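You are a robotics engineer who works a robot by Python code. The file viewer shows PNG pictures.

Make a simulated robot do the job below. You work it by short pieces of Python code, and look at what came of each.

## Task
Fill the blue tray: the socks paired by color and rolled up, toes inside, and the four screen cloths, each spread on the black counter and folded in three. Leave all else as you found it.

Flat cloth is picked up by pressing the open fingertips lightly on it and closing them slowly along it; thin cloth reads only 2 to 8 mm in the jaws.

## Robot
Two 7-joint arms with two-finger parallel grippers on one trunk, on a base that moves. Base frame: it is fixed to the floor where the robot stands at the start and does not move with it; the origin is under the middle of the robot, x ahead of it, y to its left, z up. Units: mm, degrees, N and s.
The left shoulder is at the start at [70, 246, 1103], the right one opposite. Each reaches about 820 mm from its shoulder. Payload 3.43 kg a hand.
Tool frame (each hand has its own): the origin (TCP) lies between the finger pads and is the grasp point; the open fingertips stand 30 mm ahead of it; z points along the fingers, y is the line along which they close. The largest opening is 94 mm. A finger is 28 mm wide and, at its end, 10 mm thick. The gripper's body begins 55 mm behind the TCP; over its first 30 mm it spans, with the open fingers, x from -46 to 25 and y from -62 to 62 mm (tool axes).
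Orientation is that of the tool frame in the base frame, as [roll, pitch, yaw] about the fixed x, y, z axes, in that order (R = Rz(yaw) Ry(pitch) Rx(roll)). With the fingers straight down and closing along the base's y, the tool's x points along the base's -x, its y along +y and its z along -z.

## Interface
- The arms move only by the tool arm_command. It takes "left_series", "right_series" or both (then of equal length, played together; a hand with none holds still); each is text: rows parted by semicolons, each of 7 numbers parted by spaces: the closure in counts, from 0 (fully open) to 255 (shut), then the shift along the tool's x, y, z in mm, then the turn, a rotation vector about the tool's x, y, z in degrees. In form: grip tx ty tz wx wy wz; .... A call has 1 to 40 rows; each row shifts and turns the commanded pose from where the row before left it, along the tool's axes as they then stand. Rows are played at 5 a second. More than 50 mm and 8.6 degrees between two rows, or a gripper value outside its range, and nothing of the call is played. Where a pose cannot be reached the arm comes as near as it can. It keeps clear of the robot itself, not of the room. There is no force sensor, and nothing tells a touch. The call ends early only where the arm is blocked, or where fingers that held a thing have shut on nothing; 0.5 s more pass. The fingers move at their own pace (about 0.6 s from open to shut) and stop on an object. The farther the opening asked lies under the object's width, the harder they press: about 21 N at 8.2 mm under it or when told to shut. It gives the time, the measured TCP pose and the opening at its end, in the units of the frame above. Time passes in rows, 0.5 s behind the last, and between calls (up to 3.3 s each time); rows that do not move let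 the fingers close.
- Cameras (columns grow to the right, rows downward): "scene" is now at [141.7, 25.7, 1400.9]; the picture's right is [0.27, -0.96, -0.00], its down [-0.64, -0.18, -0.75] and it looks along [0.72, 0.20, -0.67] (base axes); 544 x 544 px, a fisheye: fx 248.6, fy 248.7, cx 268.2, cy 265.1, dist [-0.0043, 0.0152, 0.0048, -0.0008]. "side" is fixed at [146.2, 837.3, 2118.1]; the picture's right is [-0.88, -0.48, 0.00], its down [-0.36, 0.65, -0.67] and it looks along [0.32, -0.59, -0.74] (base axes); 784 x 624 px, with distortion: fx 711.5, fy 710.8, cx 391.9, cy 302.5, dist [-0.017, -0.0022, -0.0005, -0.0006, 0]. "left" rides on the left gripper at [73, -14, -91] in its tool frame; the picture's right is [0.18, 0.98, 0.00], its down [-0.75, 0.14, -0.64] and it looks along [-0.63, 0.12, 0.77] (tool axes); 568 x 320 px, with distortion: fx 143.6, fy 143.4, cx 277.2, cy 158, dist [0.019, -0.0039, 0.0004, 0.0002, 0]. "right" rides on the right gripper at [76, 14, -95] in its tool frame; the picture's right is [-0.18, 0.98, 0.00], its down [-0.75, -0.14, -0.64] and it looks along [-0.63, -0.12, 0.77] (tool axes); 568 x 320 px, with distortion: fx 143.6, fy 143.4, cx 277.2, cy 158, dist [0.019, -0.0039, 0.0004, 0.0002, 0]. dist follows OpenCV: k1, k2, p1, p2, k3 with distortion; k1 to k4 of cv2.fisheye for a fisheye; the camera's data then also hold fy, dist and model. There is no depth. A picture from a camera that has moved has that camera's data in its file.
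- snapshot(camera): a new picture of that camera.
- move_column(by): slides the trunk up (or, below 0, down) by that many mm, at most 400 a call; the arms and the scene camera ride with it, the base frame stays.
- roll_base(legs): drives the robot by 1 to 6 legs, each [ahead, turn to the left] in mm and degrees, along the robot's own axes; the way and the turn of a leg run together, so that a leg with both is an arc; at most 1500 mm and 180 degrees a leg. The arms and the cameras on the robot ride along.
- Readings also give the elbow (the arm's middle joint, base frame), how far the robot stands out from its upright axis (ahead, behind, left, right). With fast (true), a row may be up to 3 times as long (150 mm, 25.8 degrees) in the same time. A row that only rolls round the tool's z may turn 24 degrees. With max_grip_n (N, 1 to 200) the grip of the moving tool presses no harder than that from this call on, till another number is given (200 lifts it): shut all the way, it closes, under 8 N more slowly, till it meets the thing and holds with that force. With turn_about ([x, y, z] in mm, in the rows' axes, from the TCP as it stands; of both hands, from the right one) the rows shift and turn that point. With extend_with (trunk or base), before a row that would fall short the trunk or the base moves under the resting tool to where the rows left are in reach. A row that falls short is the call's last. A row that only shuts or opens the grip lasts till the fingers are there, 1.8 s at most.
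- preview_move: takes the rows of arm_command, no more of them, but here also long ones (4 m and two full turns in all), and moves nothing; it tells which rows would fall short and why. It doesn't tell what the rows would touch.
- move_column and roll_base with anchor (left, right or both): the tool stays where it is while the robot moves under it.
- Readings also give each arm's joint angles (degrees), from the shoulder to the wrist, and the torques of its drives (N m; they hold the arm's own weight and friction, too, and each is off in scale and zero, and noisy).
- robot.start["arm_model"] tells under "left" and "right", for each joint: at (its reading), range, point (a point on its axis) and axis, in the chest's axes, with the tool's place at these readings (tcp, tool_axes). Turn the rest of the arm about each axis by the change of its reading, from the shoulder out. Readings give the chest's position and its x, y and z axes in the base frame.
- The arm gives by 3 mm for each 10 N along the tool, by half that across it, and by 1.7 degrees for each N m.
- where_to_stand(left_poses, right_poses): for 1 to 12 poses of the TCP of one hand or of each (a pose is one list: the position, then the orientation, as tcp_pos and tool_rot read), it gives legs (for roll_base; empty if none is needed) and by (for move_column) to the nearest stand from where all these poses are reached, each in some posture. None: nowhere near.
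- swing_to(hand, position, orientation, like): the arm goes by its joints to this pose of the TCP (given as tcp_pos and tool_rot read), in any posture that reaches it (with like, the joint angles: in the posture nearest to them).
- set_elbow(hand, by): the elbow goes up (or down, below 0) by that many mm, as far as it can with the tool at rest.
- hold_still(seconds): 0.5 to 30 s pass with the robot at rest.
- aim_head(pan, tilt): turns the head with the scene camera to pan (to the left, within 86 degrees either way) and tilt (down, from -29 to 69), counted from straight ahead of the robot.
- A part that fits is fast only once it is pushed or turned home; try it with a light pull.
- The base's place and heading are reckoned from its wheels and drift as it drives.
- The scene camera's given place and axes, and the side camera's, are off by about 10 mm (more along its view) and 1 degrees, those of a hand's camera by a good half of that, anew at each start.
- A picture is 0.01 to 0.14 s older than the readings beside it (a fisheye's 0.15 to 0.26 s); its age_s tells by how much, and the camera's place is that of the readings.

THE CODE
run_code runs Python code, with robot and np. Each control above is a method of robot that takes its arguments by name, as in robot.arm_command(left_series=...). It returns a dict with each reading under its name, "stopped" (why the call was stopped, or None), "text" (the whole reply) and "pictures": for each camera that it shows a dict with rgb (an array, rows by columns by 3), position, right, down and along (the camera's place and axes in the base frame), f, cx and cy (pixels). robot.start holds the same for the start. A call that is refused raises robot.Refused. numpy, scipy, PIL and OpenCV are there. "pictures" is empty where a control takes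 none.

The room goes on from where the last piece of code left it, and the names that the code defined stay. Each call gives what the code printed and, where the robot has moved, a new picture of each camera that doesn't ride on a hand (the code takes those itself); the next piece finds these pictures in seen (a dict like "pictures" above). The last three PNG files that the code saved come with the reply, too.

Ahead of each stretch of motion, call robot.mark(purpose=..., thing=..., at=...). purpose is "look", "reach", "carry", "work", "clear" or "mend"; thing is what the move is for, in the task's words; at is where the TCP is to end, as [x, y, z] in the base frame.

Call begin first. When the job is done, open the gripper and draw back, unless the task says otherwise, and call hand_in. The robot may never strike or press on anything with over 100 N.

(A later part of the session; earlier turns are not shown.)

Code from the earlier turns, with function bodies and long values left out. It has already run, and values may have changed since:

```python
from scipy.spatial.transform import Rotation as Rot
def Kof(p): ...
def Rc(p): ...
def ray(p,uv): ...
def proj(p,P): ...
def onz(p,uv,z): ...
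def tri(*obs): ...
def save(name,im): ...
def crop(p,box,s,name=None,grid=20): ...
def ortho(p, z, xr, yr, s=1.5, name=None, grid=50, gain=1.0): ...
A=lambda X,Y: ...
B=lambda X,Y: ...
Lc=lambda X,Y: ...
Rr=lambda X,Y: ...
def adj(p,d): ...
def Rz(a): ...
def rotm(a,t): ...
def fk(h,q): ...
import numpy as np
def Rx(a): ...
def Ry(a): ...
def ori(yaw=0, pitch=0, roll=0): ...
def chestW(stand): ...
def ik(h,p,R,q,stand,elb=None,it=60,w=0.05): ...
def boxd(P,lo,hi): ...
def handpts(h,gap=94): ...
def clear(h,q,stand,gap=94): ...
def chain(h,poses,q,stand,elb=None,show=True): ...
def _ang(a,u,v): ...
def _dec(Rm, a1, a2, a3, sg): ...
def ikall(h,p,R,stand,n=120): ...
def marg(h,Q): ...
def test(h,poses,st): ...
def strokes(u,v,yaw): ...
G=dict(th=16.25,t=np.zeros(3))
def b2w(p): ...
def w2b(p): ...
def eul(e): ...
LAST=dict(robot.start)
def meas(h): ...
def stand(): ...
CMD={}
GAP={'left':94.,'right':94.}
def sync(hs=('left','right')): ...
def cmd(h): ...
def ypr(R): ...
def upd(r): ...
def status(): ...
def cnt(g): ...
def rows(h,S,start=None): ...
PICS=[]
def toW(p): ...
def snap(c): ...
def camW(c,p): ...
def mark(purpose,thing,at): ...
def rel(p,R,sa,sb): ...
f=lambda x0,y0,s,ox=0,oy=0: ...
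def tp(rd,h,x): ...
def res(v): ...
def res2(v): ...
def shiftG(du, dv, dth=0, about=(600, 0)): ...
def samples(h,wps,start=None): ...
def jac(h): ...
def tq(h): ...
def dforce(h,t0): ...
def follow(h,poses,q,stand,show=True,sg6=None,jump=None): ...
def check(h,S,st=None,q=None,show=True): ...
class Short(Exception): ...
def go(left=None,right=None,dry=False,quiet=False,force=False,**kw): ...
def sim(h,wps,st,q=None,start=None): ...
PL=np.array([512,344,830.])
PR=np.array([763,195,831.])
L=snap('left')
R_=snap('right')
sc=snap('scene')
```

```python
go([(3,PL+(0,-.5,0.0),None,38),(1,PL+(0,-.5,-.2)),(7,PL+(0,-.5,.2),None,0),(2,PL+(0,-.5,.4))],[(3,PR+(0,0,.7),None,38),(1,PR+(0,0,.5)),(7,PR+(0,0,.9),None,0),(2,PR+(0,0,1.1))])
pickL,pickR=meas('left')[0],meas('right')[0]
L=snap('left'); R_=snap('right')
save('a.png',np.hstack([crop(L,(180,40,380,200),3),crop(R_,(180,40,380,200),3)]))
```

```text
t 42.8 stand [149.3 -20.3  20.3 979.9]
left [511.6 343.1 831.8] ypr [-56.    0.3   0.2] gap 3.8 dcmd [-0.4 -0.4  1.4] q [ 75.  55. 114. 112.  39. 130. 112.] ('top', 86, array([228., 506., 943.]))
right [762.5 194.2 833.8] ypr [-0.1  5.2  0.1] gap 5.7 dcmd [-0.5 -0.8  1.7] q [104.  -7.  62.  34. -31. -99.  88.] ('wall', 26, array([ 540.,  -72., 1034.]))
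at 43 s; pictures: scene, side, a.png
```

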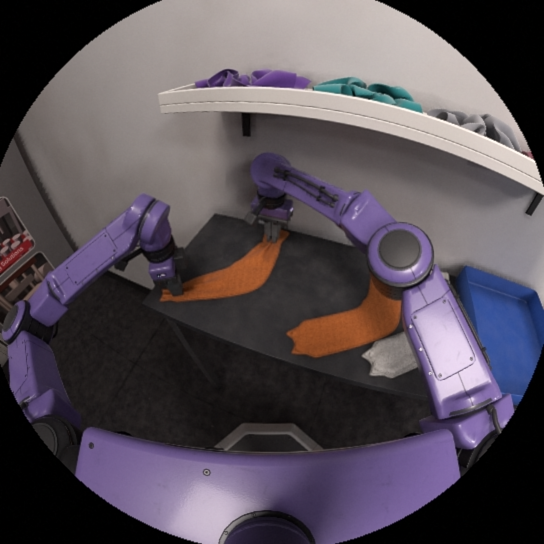

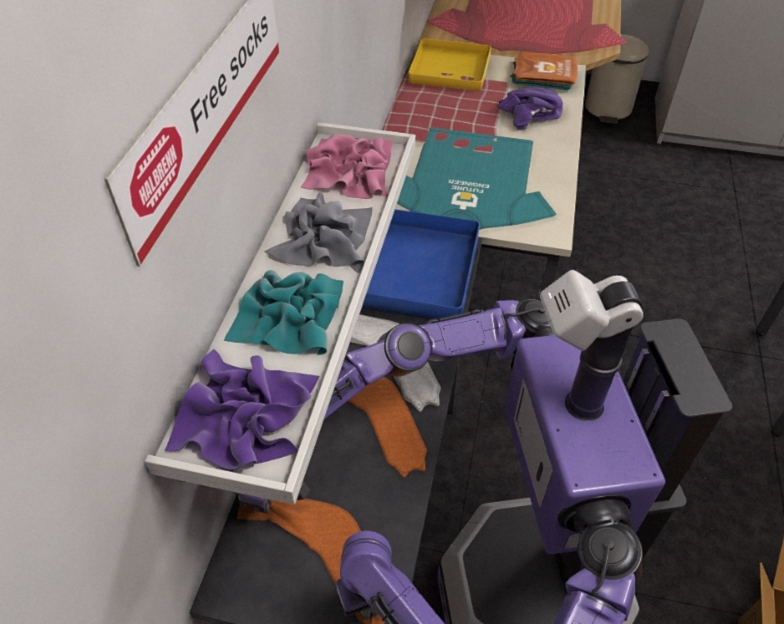

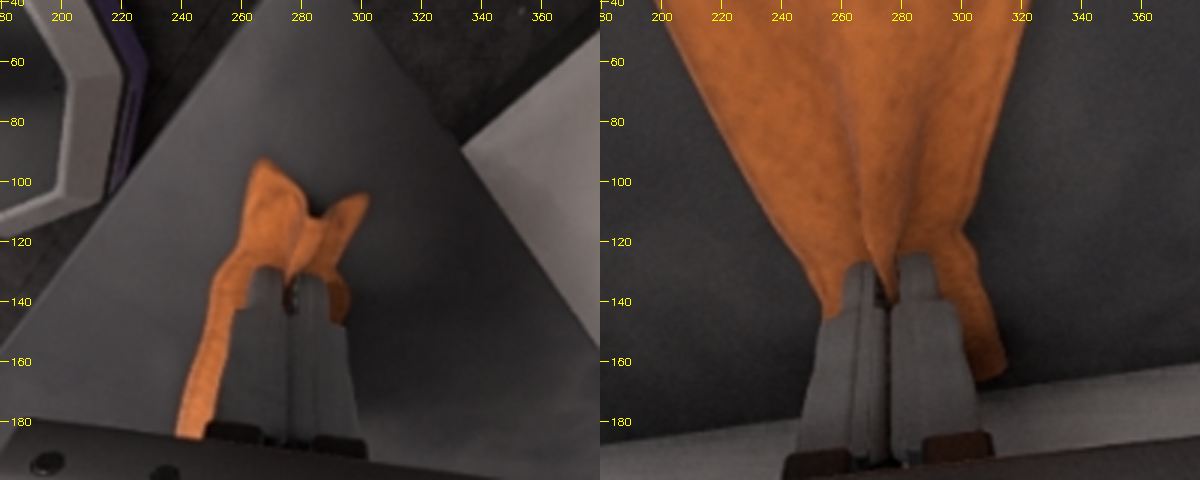

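```python
PL=np.r_[pickL[:2],830.]; PR=np.r_[pickR[:2],831.]
mark('carry','orange sock',PL+(1.5,-326,4))
lw=[(4,PL+(-3,-8,62),ori(-54)),(4,PL+(-20,-130,115),ori(-48)),(4,PL+(-32,-270,118),ori(-45)),(4,PL+(-46,-398,96),ori(-45)),(3,PL+(-28,-372,60),ori(-50)),(3,PL+(-6,-338,25),ori(-55)),(2,PL+(1.5,-326,8),ori(-56))]
rw=[(4,PR+(-3,-8,55)),(4,PR+(-18,-138,82)),(4,PR+(-28,-278,82)),(4,PR+(-44,-398,82)),(3,PR+(-27,-372,58)),(3,PR+(-6,-338,25)),(2,PR+(1.5,-326,8))]
go(lw,rw)
L=snap('left'); R_=snap('right'); sc=snap('scene')
save('a.png',np.hstack([crop(L,(160,40,380,200),3),crop(R_,(170,20,390,180),3)]))
```

```text
t 48.1 stand [149.9 -20.3  20.3 979. ]
left [513.3  17.  838.4] ypr [-56.1   0.2   0. ] gap 3.5 dcmd [ 0.2 -0.1  0.4] q [ 81.   3. 105. 101.  34. 133. 150.] ('top', 90, array([405., 323., 942.]))
right [ 763.5 -131.6  839.3] ypr [-0.3  5.  -0.1] gap 3.8 dcmd [-0.5  0.2  0.3] q [124.  56.  55.  97. -48. -95.  84.] ('wall', 24, array([ 529., -385., 1066.]))
at 48 s; pictures: scene, side, a.png
```

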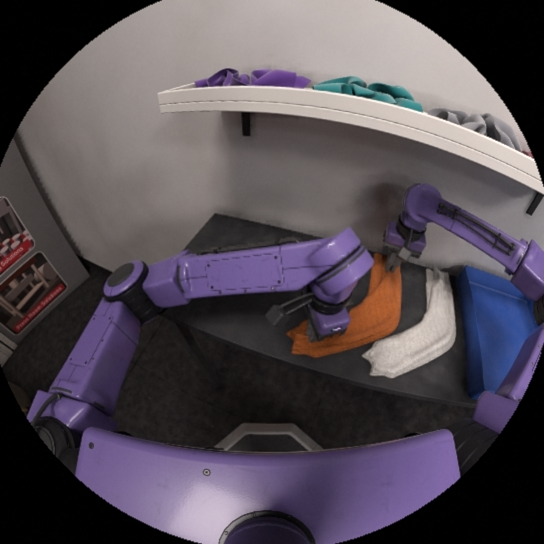

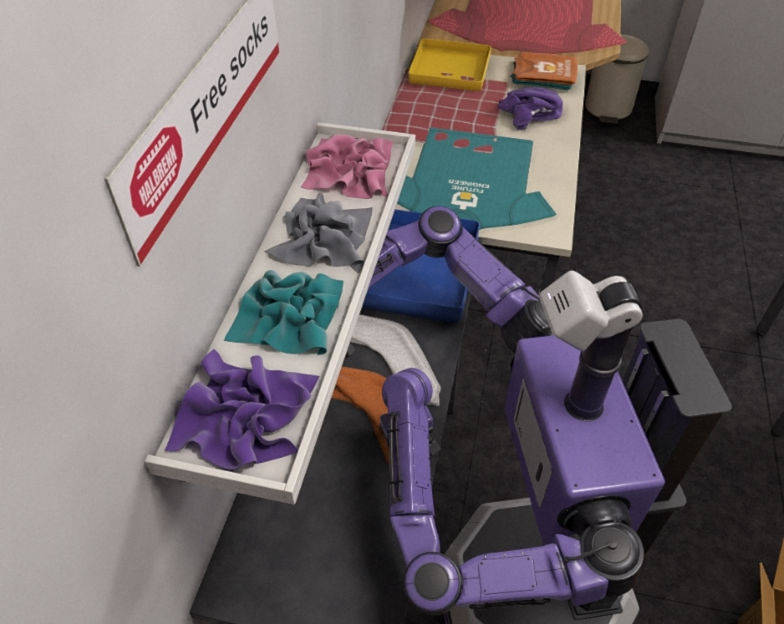

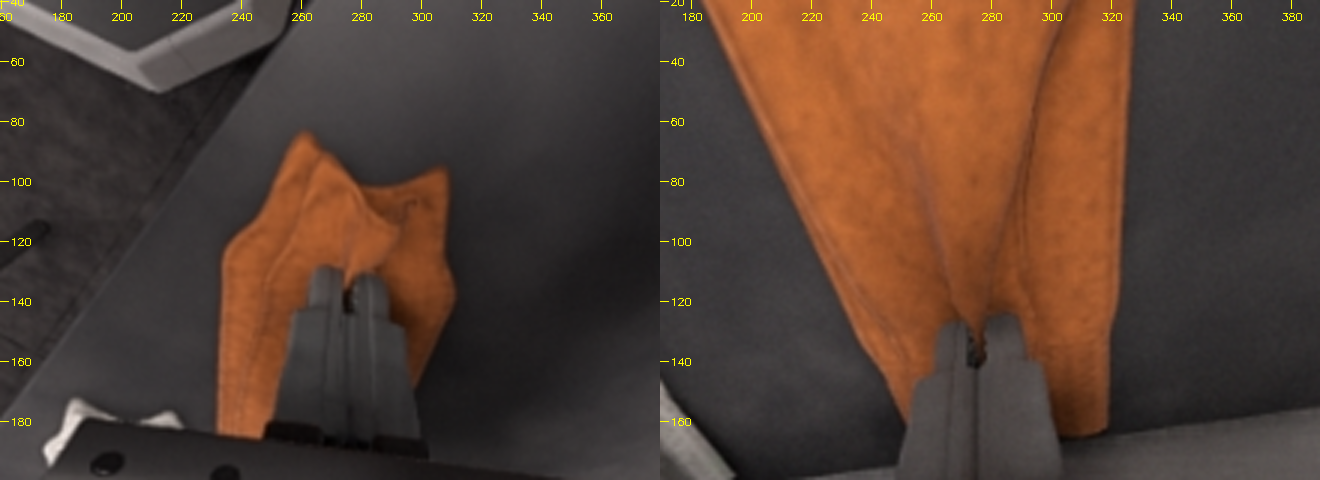

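```python
a=PL+(1.5,-326,0); b=PR+(1.5,-326,0)
mark('clear','orange sock',(490,150,900))
lw=[(2,a+(0,0,4.2),None,0),(5,a+(0,0,3.4),None,44),(1,a+(0,0,4.5)),(3,a+(-3,10,48),ori(-52)),(5,(470,210,905),ori(-40,10))]
rw=[(2,b+(0,0,4.8),None,0),(5,b+(0,0,4.0),None,44),(1,b+(0,0,5)),(3,b+(-10,3,45)),(5,(640,-40,900),ori(15,5))]
go(lw,rw)
sc=snap('scene'); ortho(sc,802,(420,860),(-420,200),2,'b.png',gain=1.1);
R_=snap('right'); L=snap('left'); save('a.png',np.hstack([crop(L,(100,60,330,220),3),crop(R_,(100,20,330,180),3)]))
```

```text
left max step [50.7  3.1]
Traceback (most recent call last):
  File "code36", line 6, in <module>
    go(lw,rw)
    ~~^^^^^^^
  File "code27", line 47, in go
    r=upd(robot.arm_command(**a,**kw))
          ~~~~~~~~~~~~~~~~~^^^^^^^^^^
Refused: row 14 steps farther than a row can; nothing moved
at 48 s; pictures: scene, side
```

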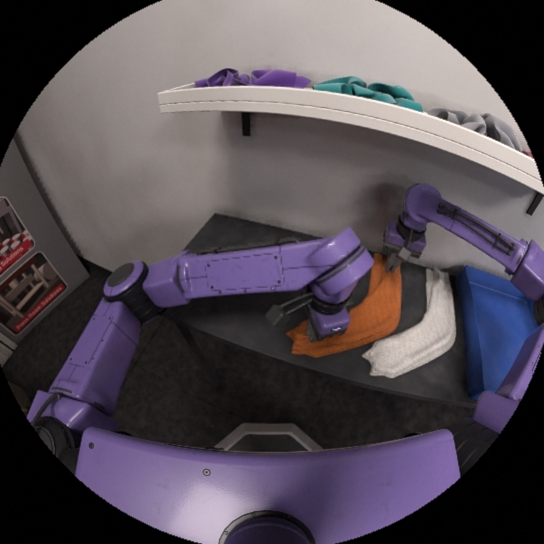

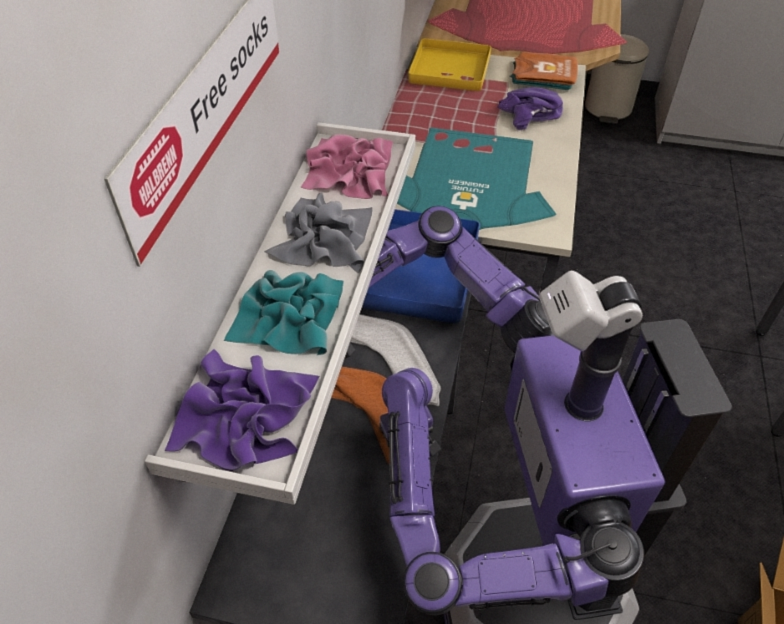

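```python
def strokeposes(u,v,yaw):
    d=Rz(yaw)@np.array([0,-1,0.]); out=[]
    for ph in(0,-22,-45,-22,0,22,45,70,45,22):
        R=ori(yaw,0,ph); c=np.array([u,v,820.]); out.append((c-20*R[:,2],R,30))
    return out
def score(h,st,q,S):
    o=follow(h,[(s[0],s[1]) for s in S],q,st,False,jump=70)
    bad=sum(x is None for x in o)
    if bad==len(o): return bad,0,0
    return bad,min(x[1][1] for x in o if x),round(min(marg(h,x[0]) for x in o if x))
qr=np.array(LAST['right_joint angles'])
sets=[strokeposes(505,35,32),strokeposes(545,0,32),strokeposes(540,60,0),strokeposes(505,-128,32),strokeposes(545,-160,32),strokeposes(540,-60,0)]
for u in(40,90):
  for v in(-40,-100):
    for hd in(0,12):
      for z in(980,1080):
        st=(u,v,hd,z); print(st,[score('right',st,qr,[((600,-50,900),ori(15,5))]+S) for S in sets])
```

```text
(40, -40, 0, 980) [(0, -13, 1), (0, -13, 4), (3, -13, 17), (0, -13, 25), (0, -13, 32), (0, -13, 5)]
(40, -40, 0, 1080) [(0, -13, 1), (0, -13, 1), (3, -13, 16), (0, -13, 20), (0, -13, 26), (0, -13, 3)]
(40, -40, 12, 980) [(0, -13, 10), (0, -13, 16), (1, -13, 16), (0, -13, 25), (0, -13, 28), (0, -13, 18)]
(40, -40, 12, 1080) [(0, -13, 8), (0, -13, 12), (1, -13, 16), (0, -13, 26), (0, -13, 30), (0, -13, 18)]
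(40, -100, 0, 980) [(1, -13, 1), (1, -13, 6), (3, -12, 4), (0, -13, 14), (0, -13, 21), (1, -13, 10)]
(40, -100, 0, 1080) [(1, -13, 1), (1, -13, 4), (3, -13, 4), (0, -13, 10), (0, -13, 17), (1, -13, 9)]
(40, -100, 12, 980) [(0, -13, 1), (0, -13, 7), (1, -12, 4), (0, -13, 28), (0, -13, 35), (0, -13, 9)]
(40, -100, 12, 1080) [(0, -13, 1), (0, -13, 6), (1, -12, 4), (0, -13, 23), (0, -13, 31), (0, -13, 8)]
(90, -40, 0, 980) [(0, -15, 1), (0, -13, 5), (1, -12, 2), (0, -13, 25), (0, -13, 31), (0, -13, 6)]
(90, -40, 0, 1080) [(0, -13, 1), (0, -13, 3), (1, -12, 2), (0, -13, 19), (0, -13, 26), (0, -13, 5)]
(90, -40, 12, 980) [(0, -13, 8), (0, -13, 14), (0, -12, 1), (0, -13, 16), (0, -13, 19), (0, -13, 17)]
(90, -40, 12, 1080) [(0, -13, 6), (0, -13, 12), (0, -12, 1), (0, -13, 16), (0, -13, 20), (0, -13, 19)]
(90, -100, 0, 980) [(1, -25, 2), (1, -14, 8), (3, -12, 9), (0, -13, 14), (0, -13, 20), (0, -31, 1)]
(90, -100, 0, 1080) [(1, -13, 1), (1, -13, 6), (3, -12, 8), (0, -13, 10), (0, -13, 15), (0, -15, 1)]
(90, -100, 12, 980) [(0, -35, 1), (0, -13, 7), (1, -12, 7), (0, -13, 23), (0, -13, 27), (0, -13, 10)]
(90, -100, 12, 1080) [(0, -13, 1), (0, -13, 4), (1, -12, 7), (0, -13, 20), (0, -13, 27), (0, -13, 10)]
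at 48 s; pictures: none, as the robot has not moved
```

```python
def subdiv(SS,lim=(48,8.4)):
    hs=list(SS); prev={h:(*cmd(h),GAP[h]) for h in hs}; out={h:[] for h in hs}
    for i in range(len(SS[hs[0]])):
        k=1
        for h in hs:
            p,R,g=SS[h][i]; p0,R0,g0=prev[h]
            k=max(k,int(np.ceil(np.linalg.norm(p-p0)/lim[0])),int(np.ceil(np.degrees(Rot.from_matrix(R0.T@R).magnitude())/lim[1])))
        for h in hs:
            p,R,g=SS[h][i]; p0,R0,g0=prev[h]; w=Rot.from_matrix(R0.T@R).as_rotvec()
            for j in range(1,k+1): out[h].append((p0+(p-p0)*j/k,R0@Rot.from_rotvec(w*j/k).as_matrix(),g0+(g-g0)*j/k))
            prev[h]=SS[h][i]
    return out
def go(left=None,right=None,dry=False,quiet=False,force=False,**kw):
    SS={h:(samples(h,w) if not isinstance(w,dict) else list(w['S'])) for h,w in(('left',left),('right',right)) if w}
    n=max(len(s) for s in SS.values())
    for h in SS: SS[h]=SS[h]+[SS[h][-1]]*(n-len(SS[h]))
    if not kw.get('fast'): SS=subdiv(SS)
    good=True
    for h,S in SS.items():
        if dry: print(h,'step',rows(h,S)[1],'added',len(S)-n,end=' ')
        if check(h,S,show=dry) is None:
            good=False
            if not dry: check(h,S)
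    if dry: return good
    if not good and not force: raise Short('model says out of reach')
    n=len(next(iter(SS.values()))); m=int(np.ceil(n/np.ceil(n/40)))
    for i0 in range(0,n,m):
        part={h:S[i0:i0+m] for h,S in SS.items()}
        r=upd(robot.arm_command(**{h+'_series':rows(h,S)[0] for h,S in part.items()},**kw))
        for h,S in part.items():
            GAP[h]=S[-1][2]; CMD[h]=(w2b(S[-1][0]),Rz(G['th'])@S[-1][1])
        ex=[l for l in r['text'].split('\n') if l and not l.startswith(('time','left_','right_','left joints allow','right joints allow','trunk travel','robot x','stands out','chest','head pan'))]
        if ex: print('MSG',ex)
        if r.get('stopped') or 'out of reach' in r['text']:
            sync(tuple(SS)); status(); raise Short('call ended early')
    if not quiet: status()
    return r
def strokeposes(u,v,yaw):
    out=[]
    for ph in(0,-22,-45,-22,0,22,45,60,45,22):
        R=ori(yaw,0,ph); c=np.array([u,v,828.]); out.append((c-20*R[:,2],R,30))
    return out
for st in[(80,-35,10,980),(100,-35,10,980),(100,-35,15,980)]:
    print(st,[score('right',st,qr,[((600,-50,900),ori(15,5))]+strokeposes(*x)) for x in[(505,35,32),(530,20,10),(540,0,60),(560,-60,75),(600,-130,90),(505,-128,32),(530,-130,10),(540,-130,60),(540,-200,75)]])
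lw=[(2,a+(0,0,4.2),None,0),(5,a+(0,0,3.4),None,44),(1,a+(0,0,4.5)),(3,a+(-3,10,48),ori(-52)),(7,(480,330,905),ori(-45,10))]
rw=[(2,b+(0,0,4.8),None,0),(5,b+(0,0,4.0),None,44),(1,b+(0,0,5)),(3,b+(-10,3,45)),(7,(600,140,900),ori(40,0))]
go(lw,rw,dry=True)
```

```text
(80, -35, 10, 980) [(0, 12, 8), (0, 12, 7), (0, 12, 27), (0, 12, 17), (1, 23, 8), (0, 12, 19), (0, 12, 23), (0, 12, 11), (1, 12, 7)]
(100, -35, 10, 980) [(0, 12, 7), (0, 12, 7), (0, 12, 26), (0, 12, 14), (1, 23, 5), (0, 12, 15), (0, 12, 18), (0, 12, 8), (1, 12, 3)]
(100, -35, 15, 980) [(0, 12, 11), (0, 12, 12), (0, 12, 26), (0, 12, 9), (1, -11, 3), (0, 12, 11), (0, 12, 13), (0, 12, 3), (3, 12, 14)]
left step [40.5  1.7] added 4 left rows 22 bad [] clear (('top', 88), 4) margin 19.0 J7 maxdq 8.0 qend [ 78.  62. 123. 120.  52. 128. 127.] elb [195. 518. 961.]
right step [40.7  5.8] added 4 right rows 22 bad [] clear (('wall', 24), 0) margin 40.0 J2 maxdq 5.0 qend [ 120.   17.   73.   89.  -30. -100.   78.] elb [ 556. -192. 1114.]
at 48 s; pictures: none, as the robot has not moved
```

```python
mark('clear','orange sock',(440,400,915))
lw=[(2,a+(0,0,4.2),None,0),(5,a+(0,0,3.4),None,44),(1,a+(0,0,4.5)),(3,a+(-3,10,48),ori(-52)),(11,(450,400,915),ori(-40,10))]
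rw=[(2,b+(0,0,4.8),None,0),(5,b+(0,0,4.0),None,44),(1,b+(0,0,5)),(3,b+(-10,3,45)),(11,(565,125,900),ori(42,0))]
go(lw,rw)
mark('reach','orange socks',(498,42,831))
r=upd(robot.roll_base(legs=[[-68,-10]])); sync(); status()
sc=snap('scene'); ortho(sc,802,(420,860),(-420,200),2,'b.png',gain=1.1);
R_=snap('right'); ortho(R_,802,(440,700),(-200,150),3,'a.png',gain=1.1,grid=20);
```

```text
t 53.8 stand [149.7 -20.   20.3 980.1]
left [450.  400.3 915.1] ypr [-40.3  10.2   0.1] gap 44.3 dcmd [-0.   0.3  0.1] q [ 80.  75. 122. 119.  57. 126. 121.] ('shelf', 158, array([130., 526., 979.]))
right [565.  125.2 900.5] ypr [42.   0.1  0. ] gap 44.3 dcmd [-0.   0.2  0.5] q [123.  20.  73.  98. -30. -98.  80.] ('shelf', 20, array([ 552., -209., 1126.]))
t 55.2 stand [ 82.8 -38.5  10.3 980.1]
left [451.6 323.6 915.2] ypr [-50.3  10.2   0.2] gap 44.3 dcmd [0. 0. 0.] q [ 80.  75. 122. 119.  57. 126. 121.] ('shelf', 139, array([158., 503., 979.]))
right [517.2  32.5 900.8] ypr [32.   0.1  0.1] gap 44.3 dcmd [0. 0. 0.] q [123.  20.  73.  98. -30. -98.  80.] ('shelf', 72, array([ 446., -294., 1125.]))
at 55 s; pictures: scene, side, b.png, a.png
```

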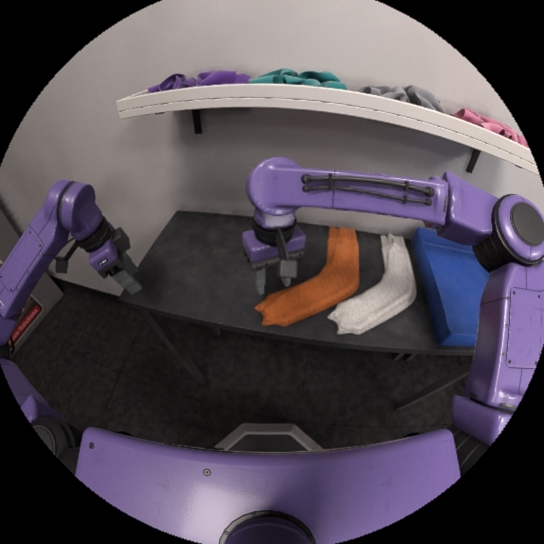

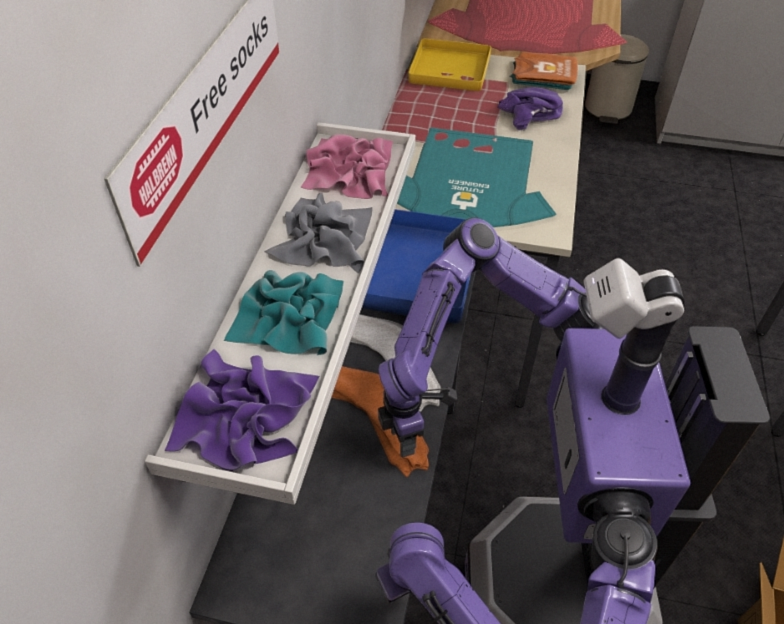

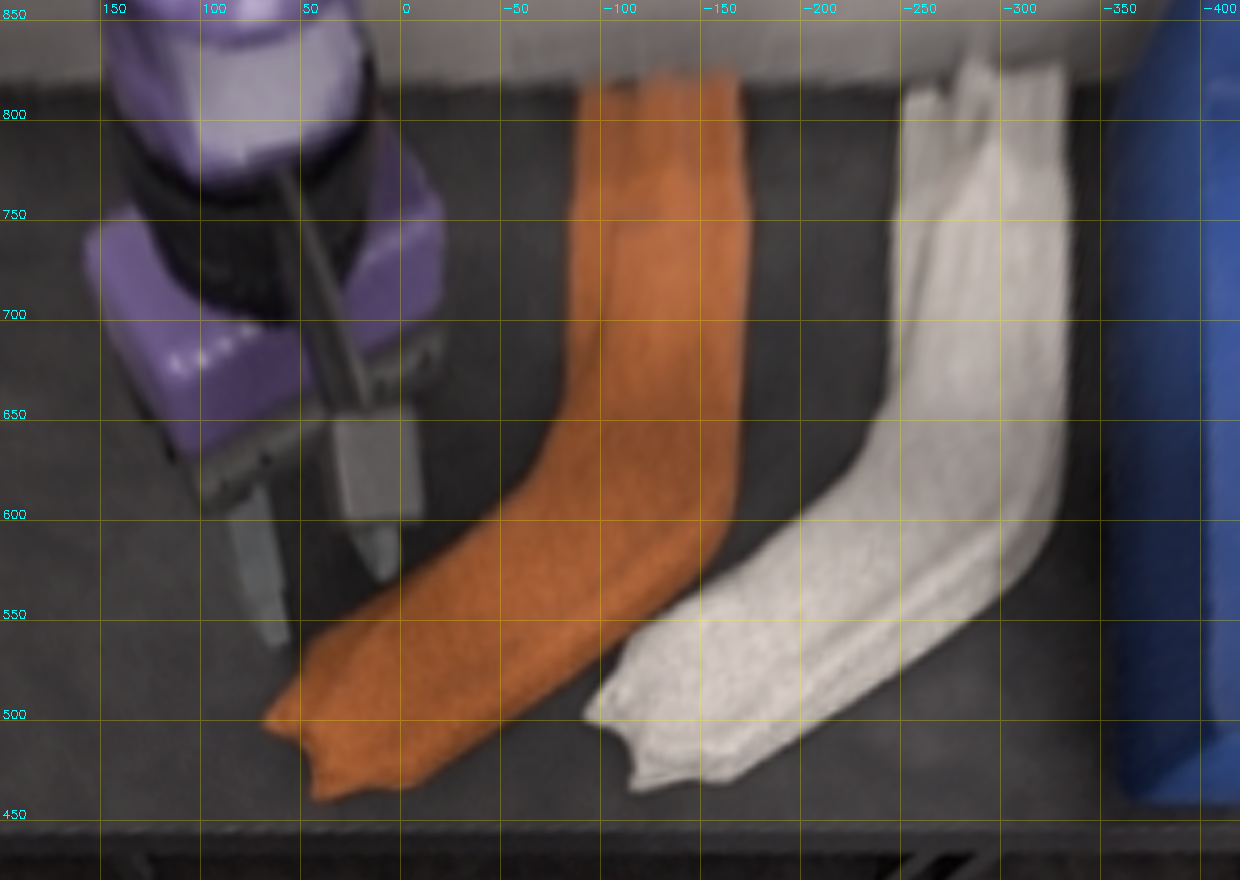

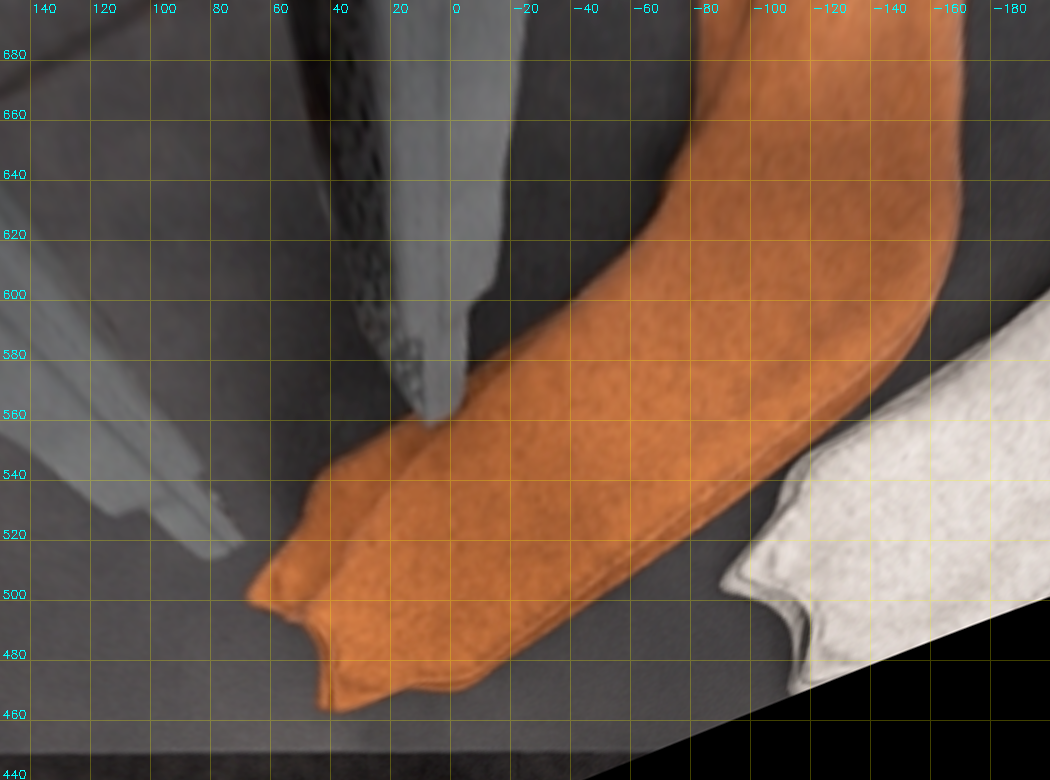

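```python
def dvec(yaw): return Rz(yaw)@np.array([0,-1,0.])
def tip(c,yaw,ph,g=None,n=1,z=None):
    R=ori(yaw,0,ph); c=np.array(list(c[:2])+[c[2] if z is None else z],float); return (n,c-30*R[:,2],R,g)
def look(name='a.png',box=(170,50,390,210),s=4):
    p=snap('right'); im=crop(p,box,s); im=np.clip(255*(im/255.)**.8,0,255).astype(np.uint8)
    if name: save(name,im)
    return p,im
c=np.array([482,55.5,0])+22*dvec(32)
t0=tq('right')
go(right=[tip(c,32,-4,46,4,z=815),tip(c,32,-4,46,3,z=801.2)])
print(dforce('right',t0))
p,i1=look(None,s=3)
go(right=[tip(c,32,-10,0,8,z=801.8),tip(c,32,-10,0,2,z=802.2)])
p,i2=look(None,s=3); save('a.png',np.hstack([i1,i2]))
```

```text
t 56.9 stand [ 83.2 -38.3  10.3 979.3]
left [452.  323.7 914.9] ypr [-50.3  10.2   0.2] gap 44.3 dcmd [ 0.4  0.1 -0.3] q [ 80.  75. 122. 119.  57. 126. 121.] ('shelf', 139, array([159., 503., 978.]))
right [493.   39.  832.7] ypr [31.9  0.1 -3.8] gap 47.2 dcmd [0.5 0.4 1.6] q [120.  16.  69. 104. -40. -90.  84.] ('top', 83, array([ 455., -273., 1112.]))
(array([-0.9, -0.8,  7. ]), array([-2.39, -0.71, -1.95,  0.55,  0.05,  0.1 , -0.02]))
t 59.2 stand [ 83.4 -38.3  10.3 979.1]
left [452.1 323.7 914.8] ypr [-50.3  10.2   0.2] gap 44.3 dcmd [ 0.5  0.1 -0.4] q [ 80.  75. 122. 119.  57. 126. 121.] ('shelf', 139, array([159., 503., 978.]))
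right [491.7  41.6 833.4] ypr [ 31.9   0.1 -10. ] gap 7.3 dcmd [0.8 0.4 1.7] q [122.  10.  67. 102. -38. -93.  87.] ('top', 77, array([ 448., -249., 1124.]))
at 59 s; pictures: scene, side, a.png
```

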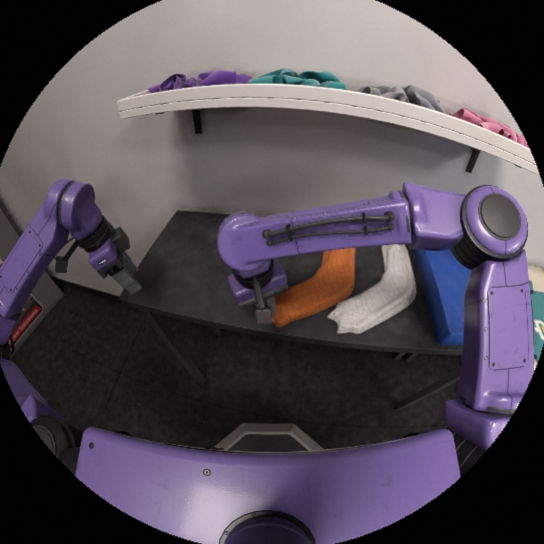

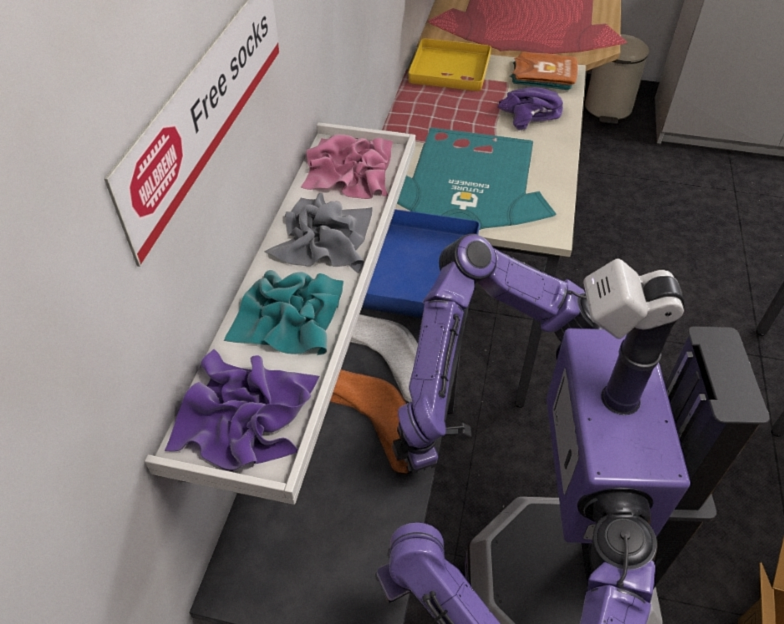

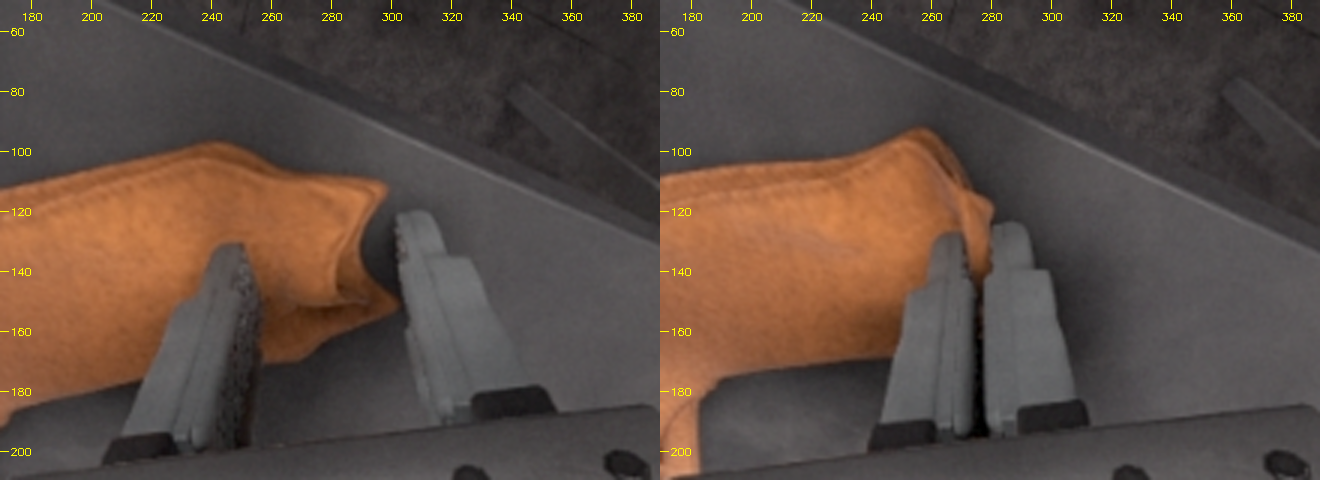

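```python
d=dvec(32)
mark('work','orange socks',tip(c+60*d,32,58,z=817)[1])
go(right=[tip(c+8*d,32,8,0,3,z=825),tip(c+35*d,32,35,0,4,z=832),tip(c+58*d,32,58,0,4,z=818)])
p,i1=look(None,box=(170,30,390,210),s=4); L=snap('left'); sc=snap('scene')
save('a.png',np.hstack([i1,crop(sc,(240,260,340,350),8)]))
```

```text
t 62.0 stand [ 83.5 -38.2  10.3 984.4]
left [452.3 323.8 914.5] ypr [-50.3  10.1   0.1] gap 44.3 dcmd [ 0.7  0.2 -0.7] q [ 79.  75. 122. 120.  57. 125. 121.] ('shelf', 139, array([157., 504., 982.]))
right [538.5 -34.4 833.6] ypr [31.9 -0.  58.1] gap 5.1 dcmd [ 0.6 -0.5 -0.3] q [ 84.  53.  89. 102. -16. -76.  32.] ('top', 10, array([ 428., -442.,  965.]))
at 62 s; pictures: scene, side, a.png
```

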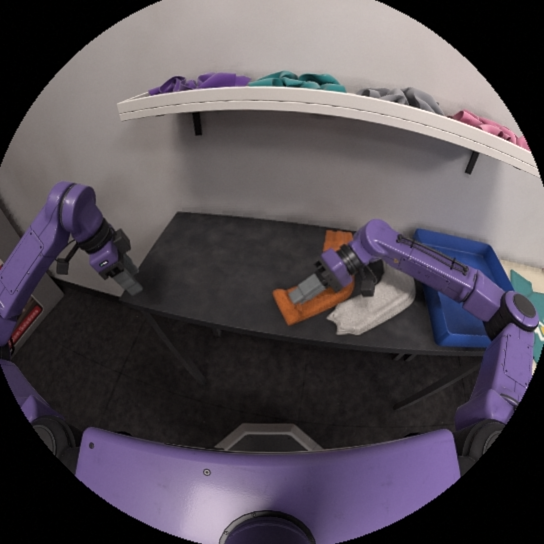

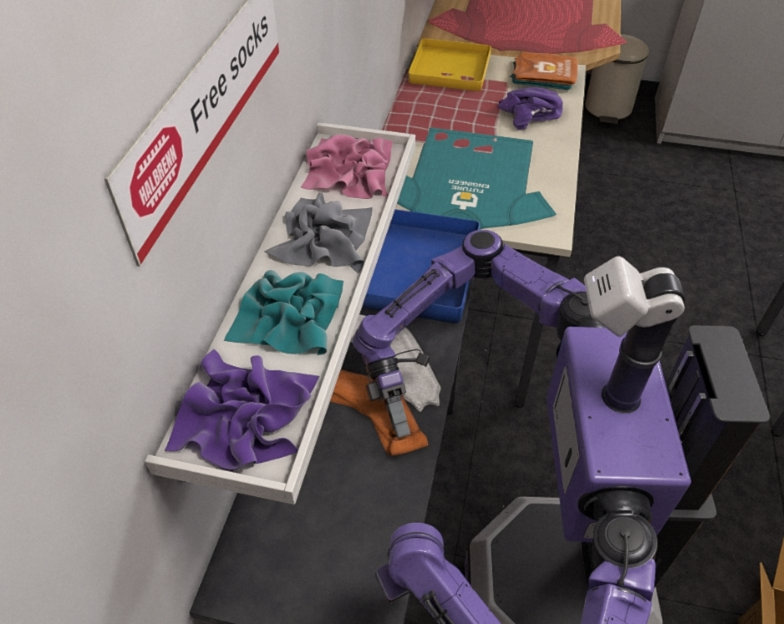

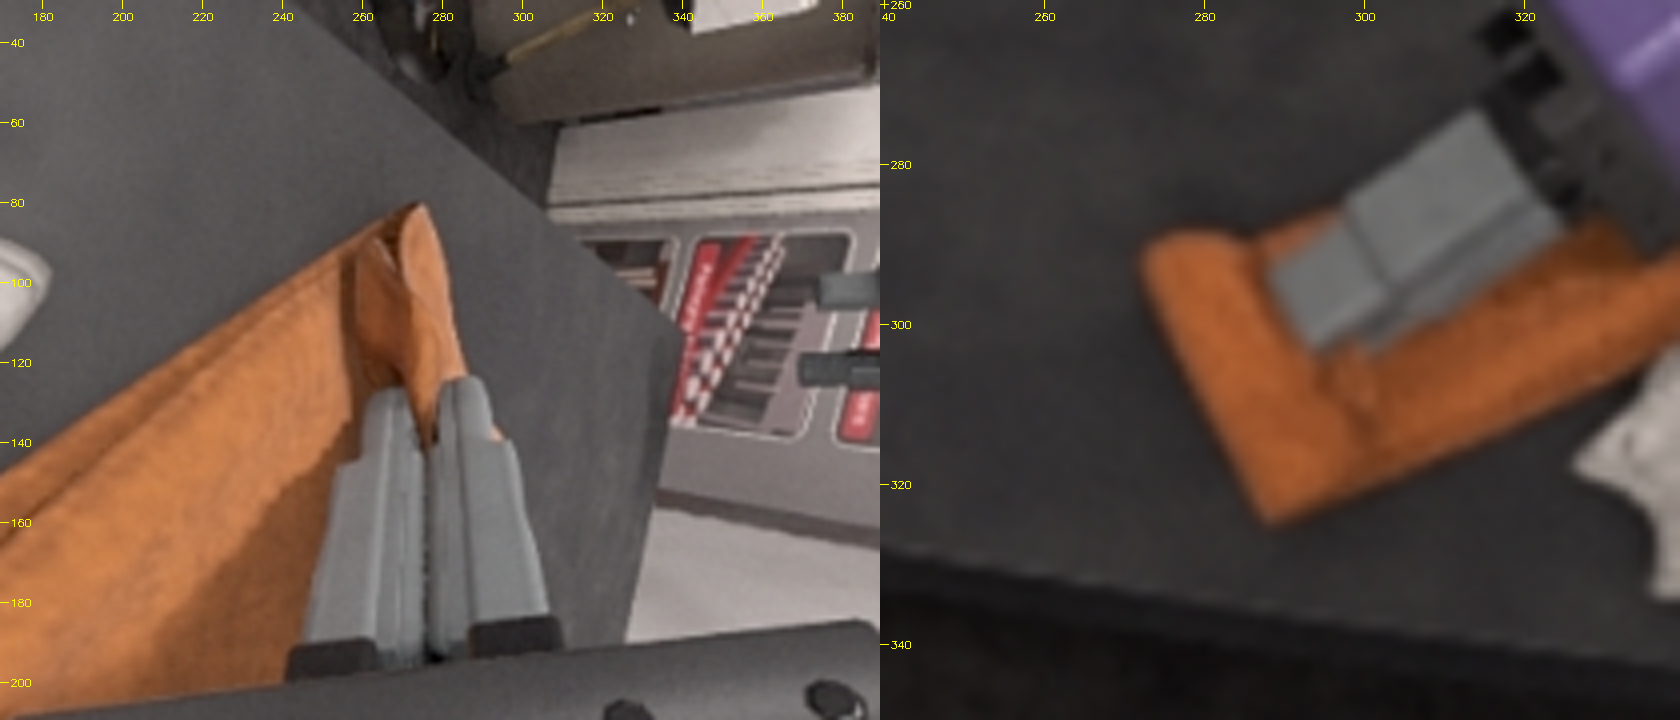

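```python
e=c+58*d
go(right=[tip(e+3*d,32,58,16,2,z=822),tip(e+28*d,32,54,20,3,z=832),tip(e+15*d,32,25,40,4,z=852),tip(e-10*d,32,0,50,3,z=852)])
p,i1=look(None,box=(170,50,390,210),s=4); sc=snap('scene'); sd=camW('side',snap('side') and PICS[-1][1])
save('a.png',np.hstack([i1,crop(sd,(360,400,450,480),8)]))
```

```text
t 65.1 stand [ 83.7 -38.3  10.3 984.1]
left [452.4 323.6 914.7] ypr [-50.3  10.1   0.2] gap 44.3 dcmd [ 0.8 -0.  -0.5] q [ 79.  75. 122. 120.  57. 125. 121.] ('shelf', 138, array([158., 503., 982.]))
right [520.3  -3.7 882.1] ypr [31.9 -0.2  0.2] gap 50.0 dcmd [1.2 0.2 0.1] q [119.  27.  74. 105. -36. -98.  81.] ('shelf', 82, array([ 452., -331., 1108.]))
at 65 s; pictures: scene, side, a.png
```

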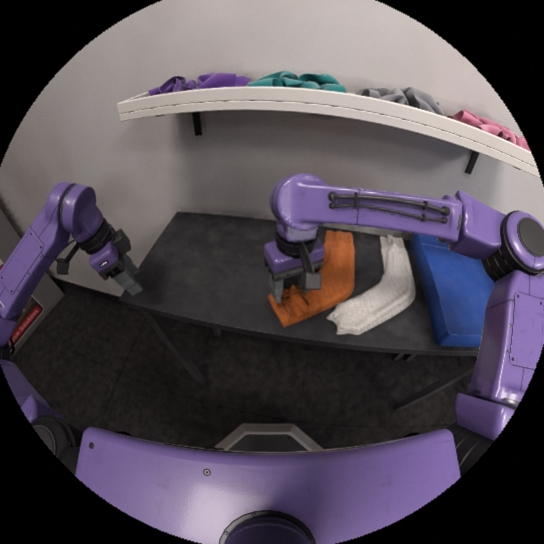

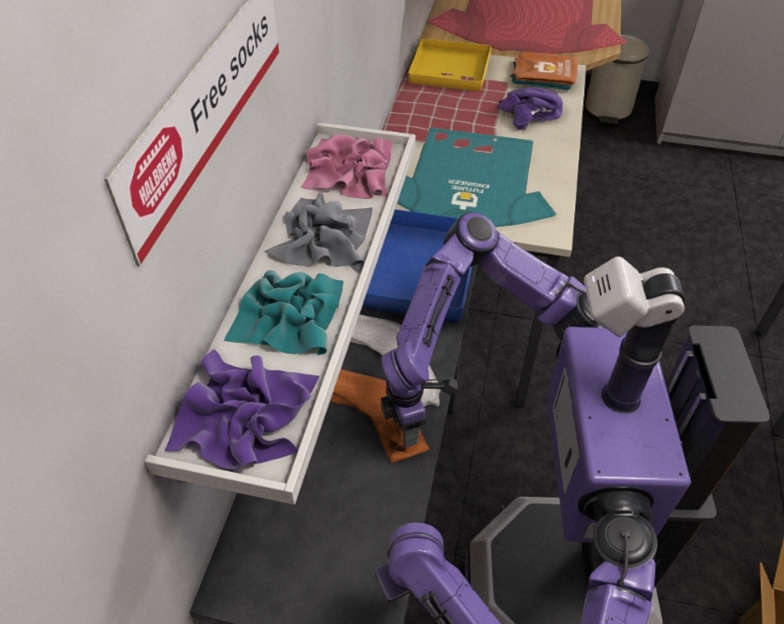

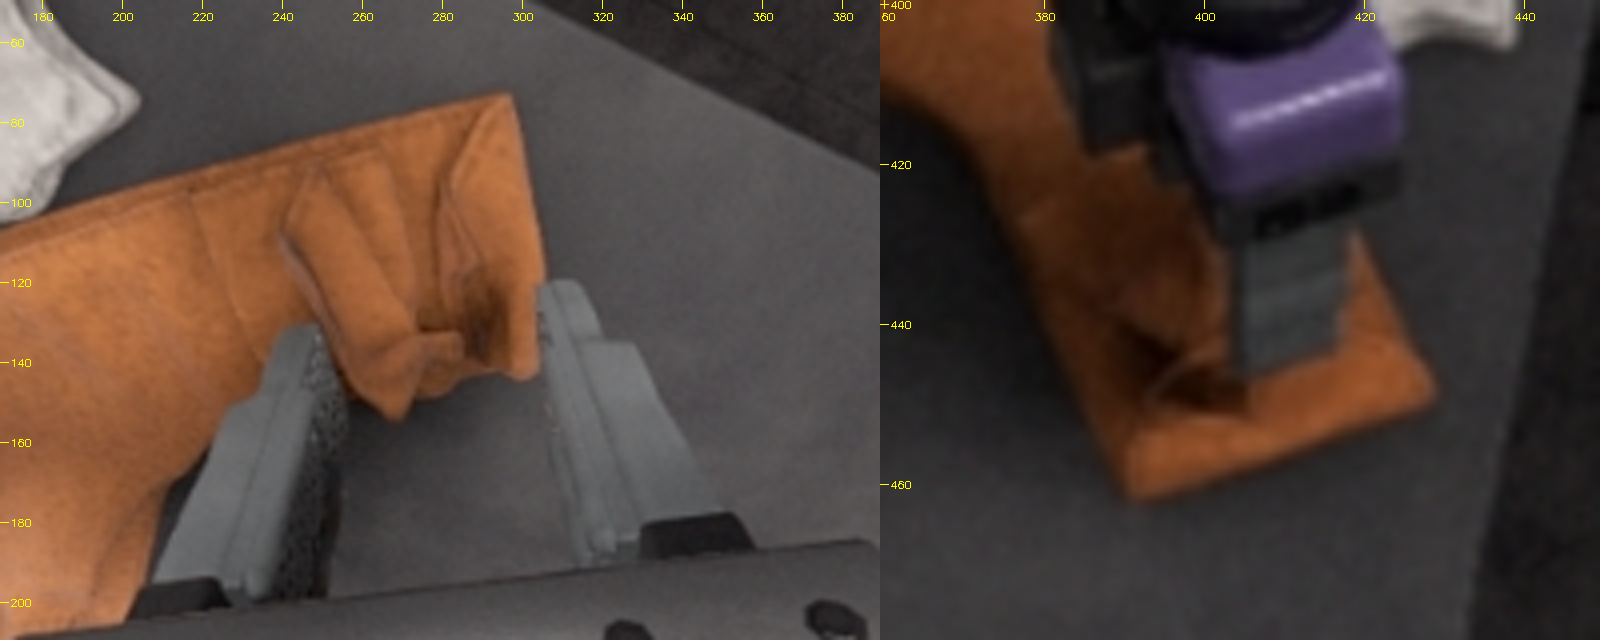

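```python
def enh(im,lo=1,hi=99.7):
    g=im.astype(float); a,b=np.percentile(g,lo),np.percentile(g,hi); return np.clip((g-a)/(b-a)*255,0,255).astype(np.uint8)
def avg(c,n=4):
    ps=[robot.snapshot(camera=c)['pictures'][c] for i in range(n)]; p=dict(ps[-1]); p['rgb']=np.mean([q['rgb'] for q in ps],0).round().astype(np.uint8); return camW(c,p)
p=avg('right'); sc=avg('scene'); L=avg('left')
u=proj(L,(520,0,810))[0].astype(int); print(u)
save('a.png',np.hstack([enh(crop(p,(200,65,320,165),8)),enh(ortho(p,806,(450,600),(-80,70),5.333,grid=20))[:800]]))
save('b.png',np.hstack([enh(crop(sc,(255,270,335,335),9)),enh(crop(L,(u[0]-40,u[1]-32,u[0]+40,u[1]+33),9))]))
```

```text
[202 185]
at 65 s; pictures: a.png, b.png
```

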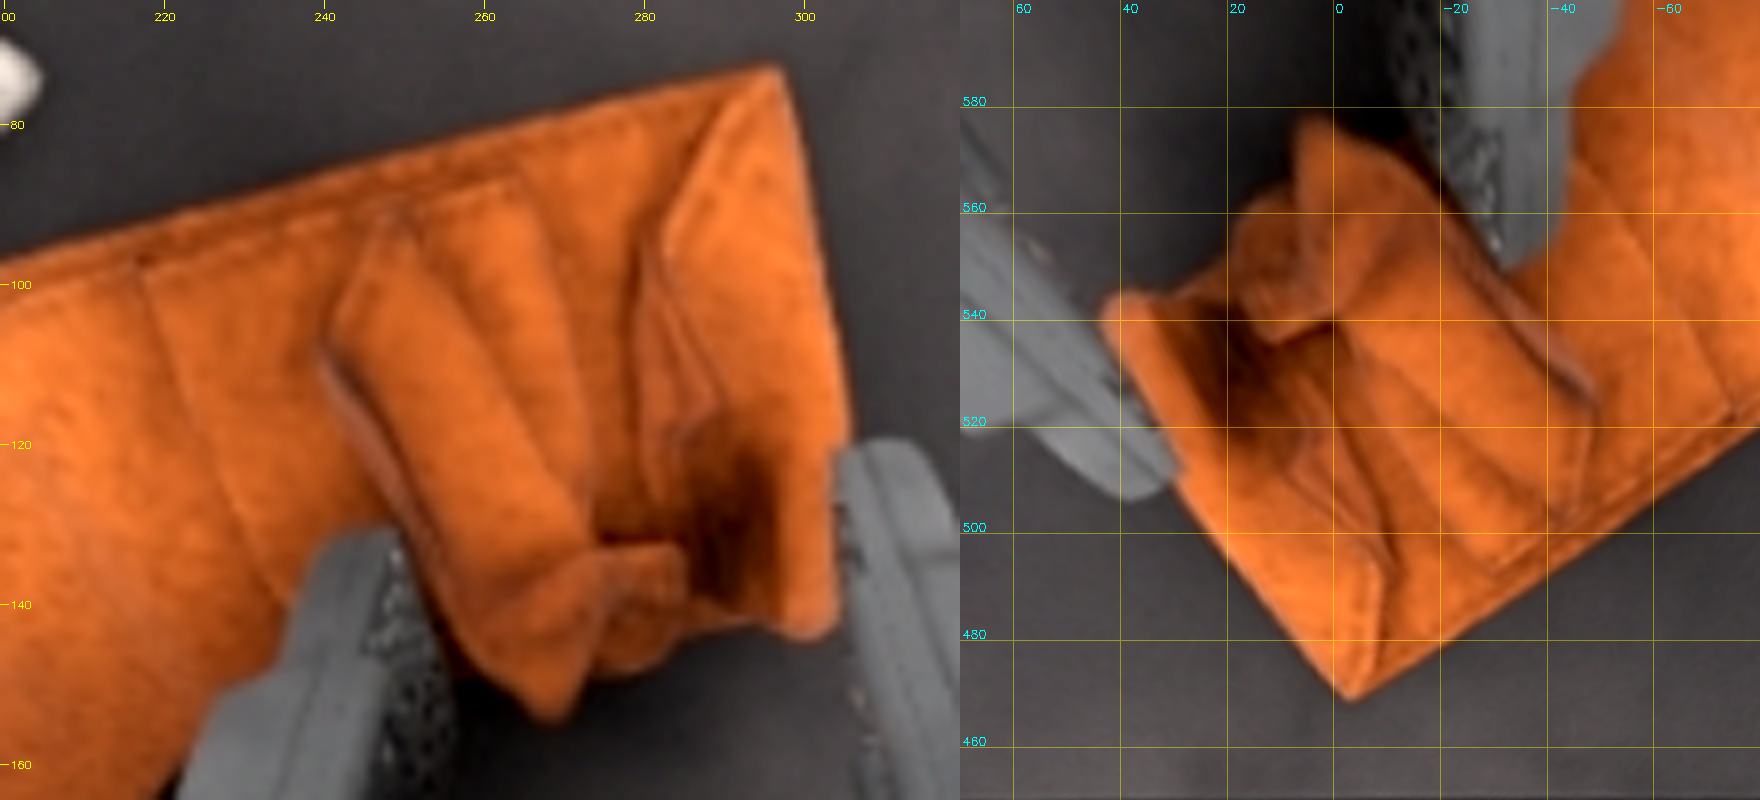

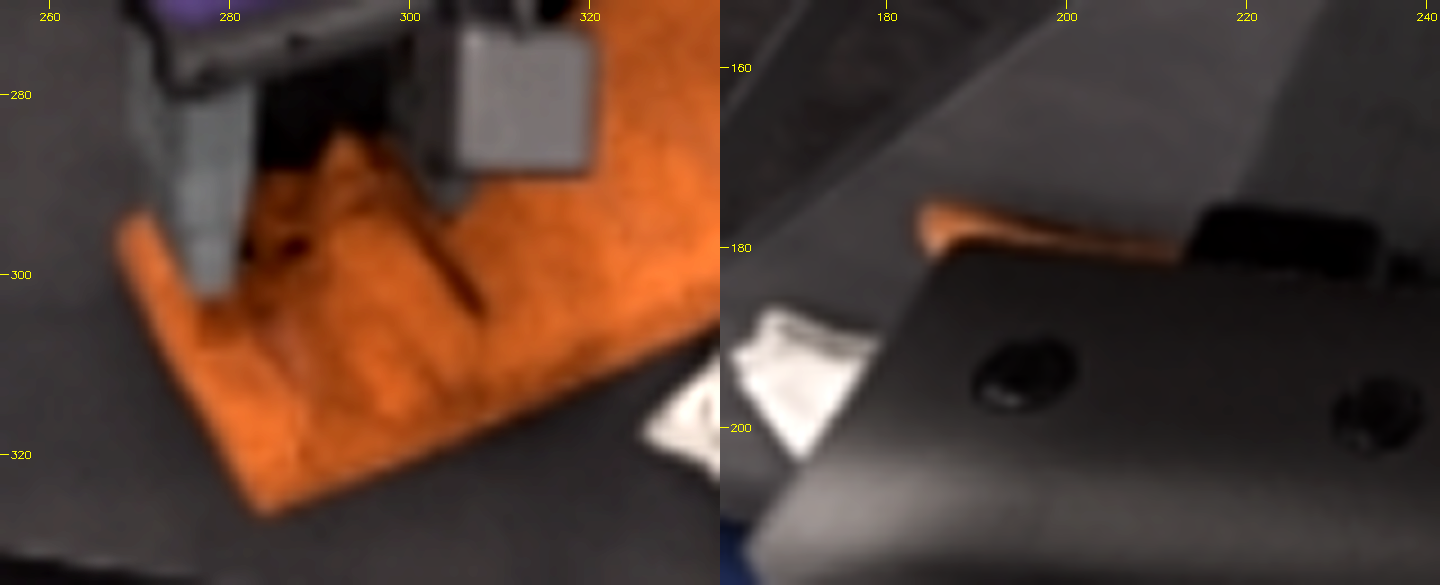

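```python
yaw=31; d=dvec(yaw); c=np.array([506,18,0.])+8*d
mark('work','orange socks',tip(c,yaw,-5,z=801)[1])
go(right=[tip(c,yaw,-5,27,4,z=826),tip(c,yaw,-5,27,3,z=801.0)])
p,i1=look(None,s=3)
go(right=[tip(c,yaw,-8,0,5,z=801.5),tip(c,yaw,-8,0,2,z=802)])
p,i2=look(None,s=3); save('a.png',np.hstack([i1,i2]))
```

```text
t 66.9 stand [ 82.6 -38.5  10.3 985.4]
left [451.5 323.5 915.1] ypr [-50.3  10.2   0.2] gap 44.3 dcmd [-0.1 -0.1 -0.1] q [ 79.  75. 122. 120.  58. 125. 121.] ('shelf', 139, array([156., 503., 983.]))
right [509.1  13.8 834.7] ypr [30.8  0.3 -4.9] gap 27.3 dcmd [0.3 0.5 3.8] q [116.  21.  70. 106. -43. -94.  86.] ('top', 84, array([ 461., -297., 1100.]))
t 68.6 stand [ 83.  -38.5  10.3 985.1]
left [451.7 323.5 915. ] ypr [-50.3  10.2   0.2] gap 44.3 dcmd [ 0.2 -0.2 -0.2] q [ 79.  75. 122. 120.  57. 125. 121.] ('shelf', 139, array([156., 503., 982.]))
right [508.8  14.6 835.4] ypr [30.7  0.5 -8. ] gap 5.7 dcmd [ 0.8 -0.2  3.7] q [118.  18.  69. 105. -42. -96.  88.] ('top', 81, array([ 459., -287., 1107.]))
at 69 s; pictures: scene, side, a.png
```

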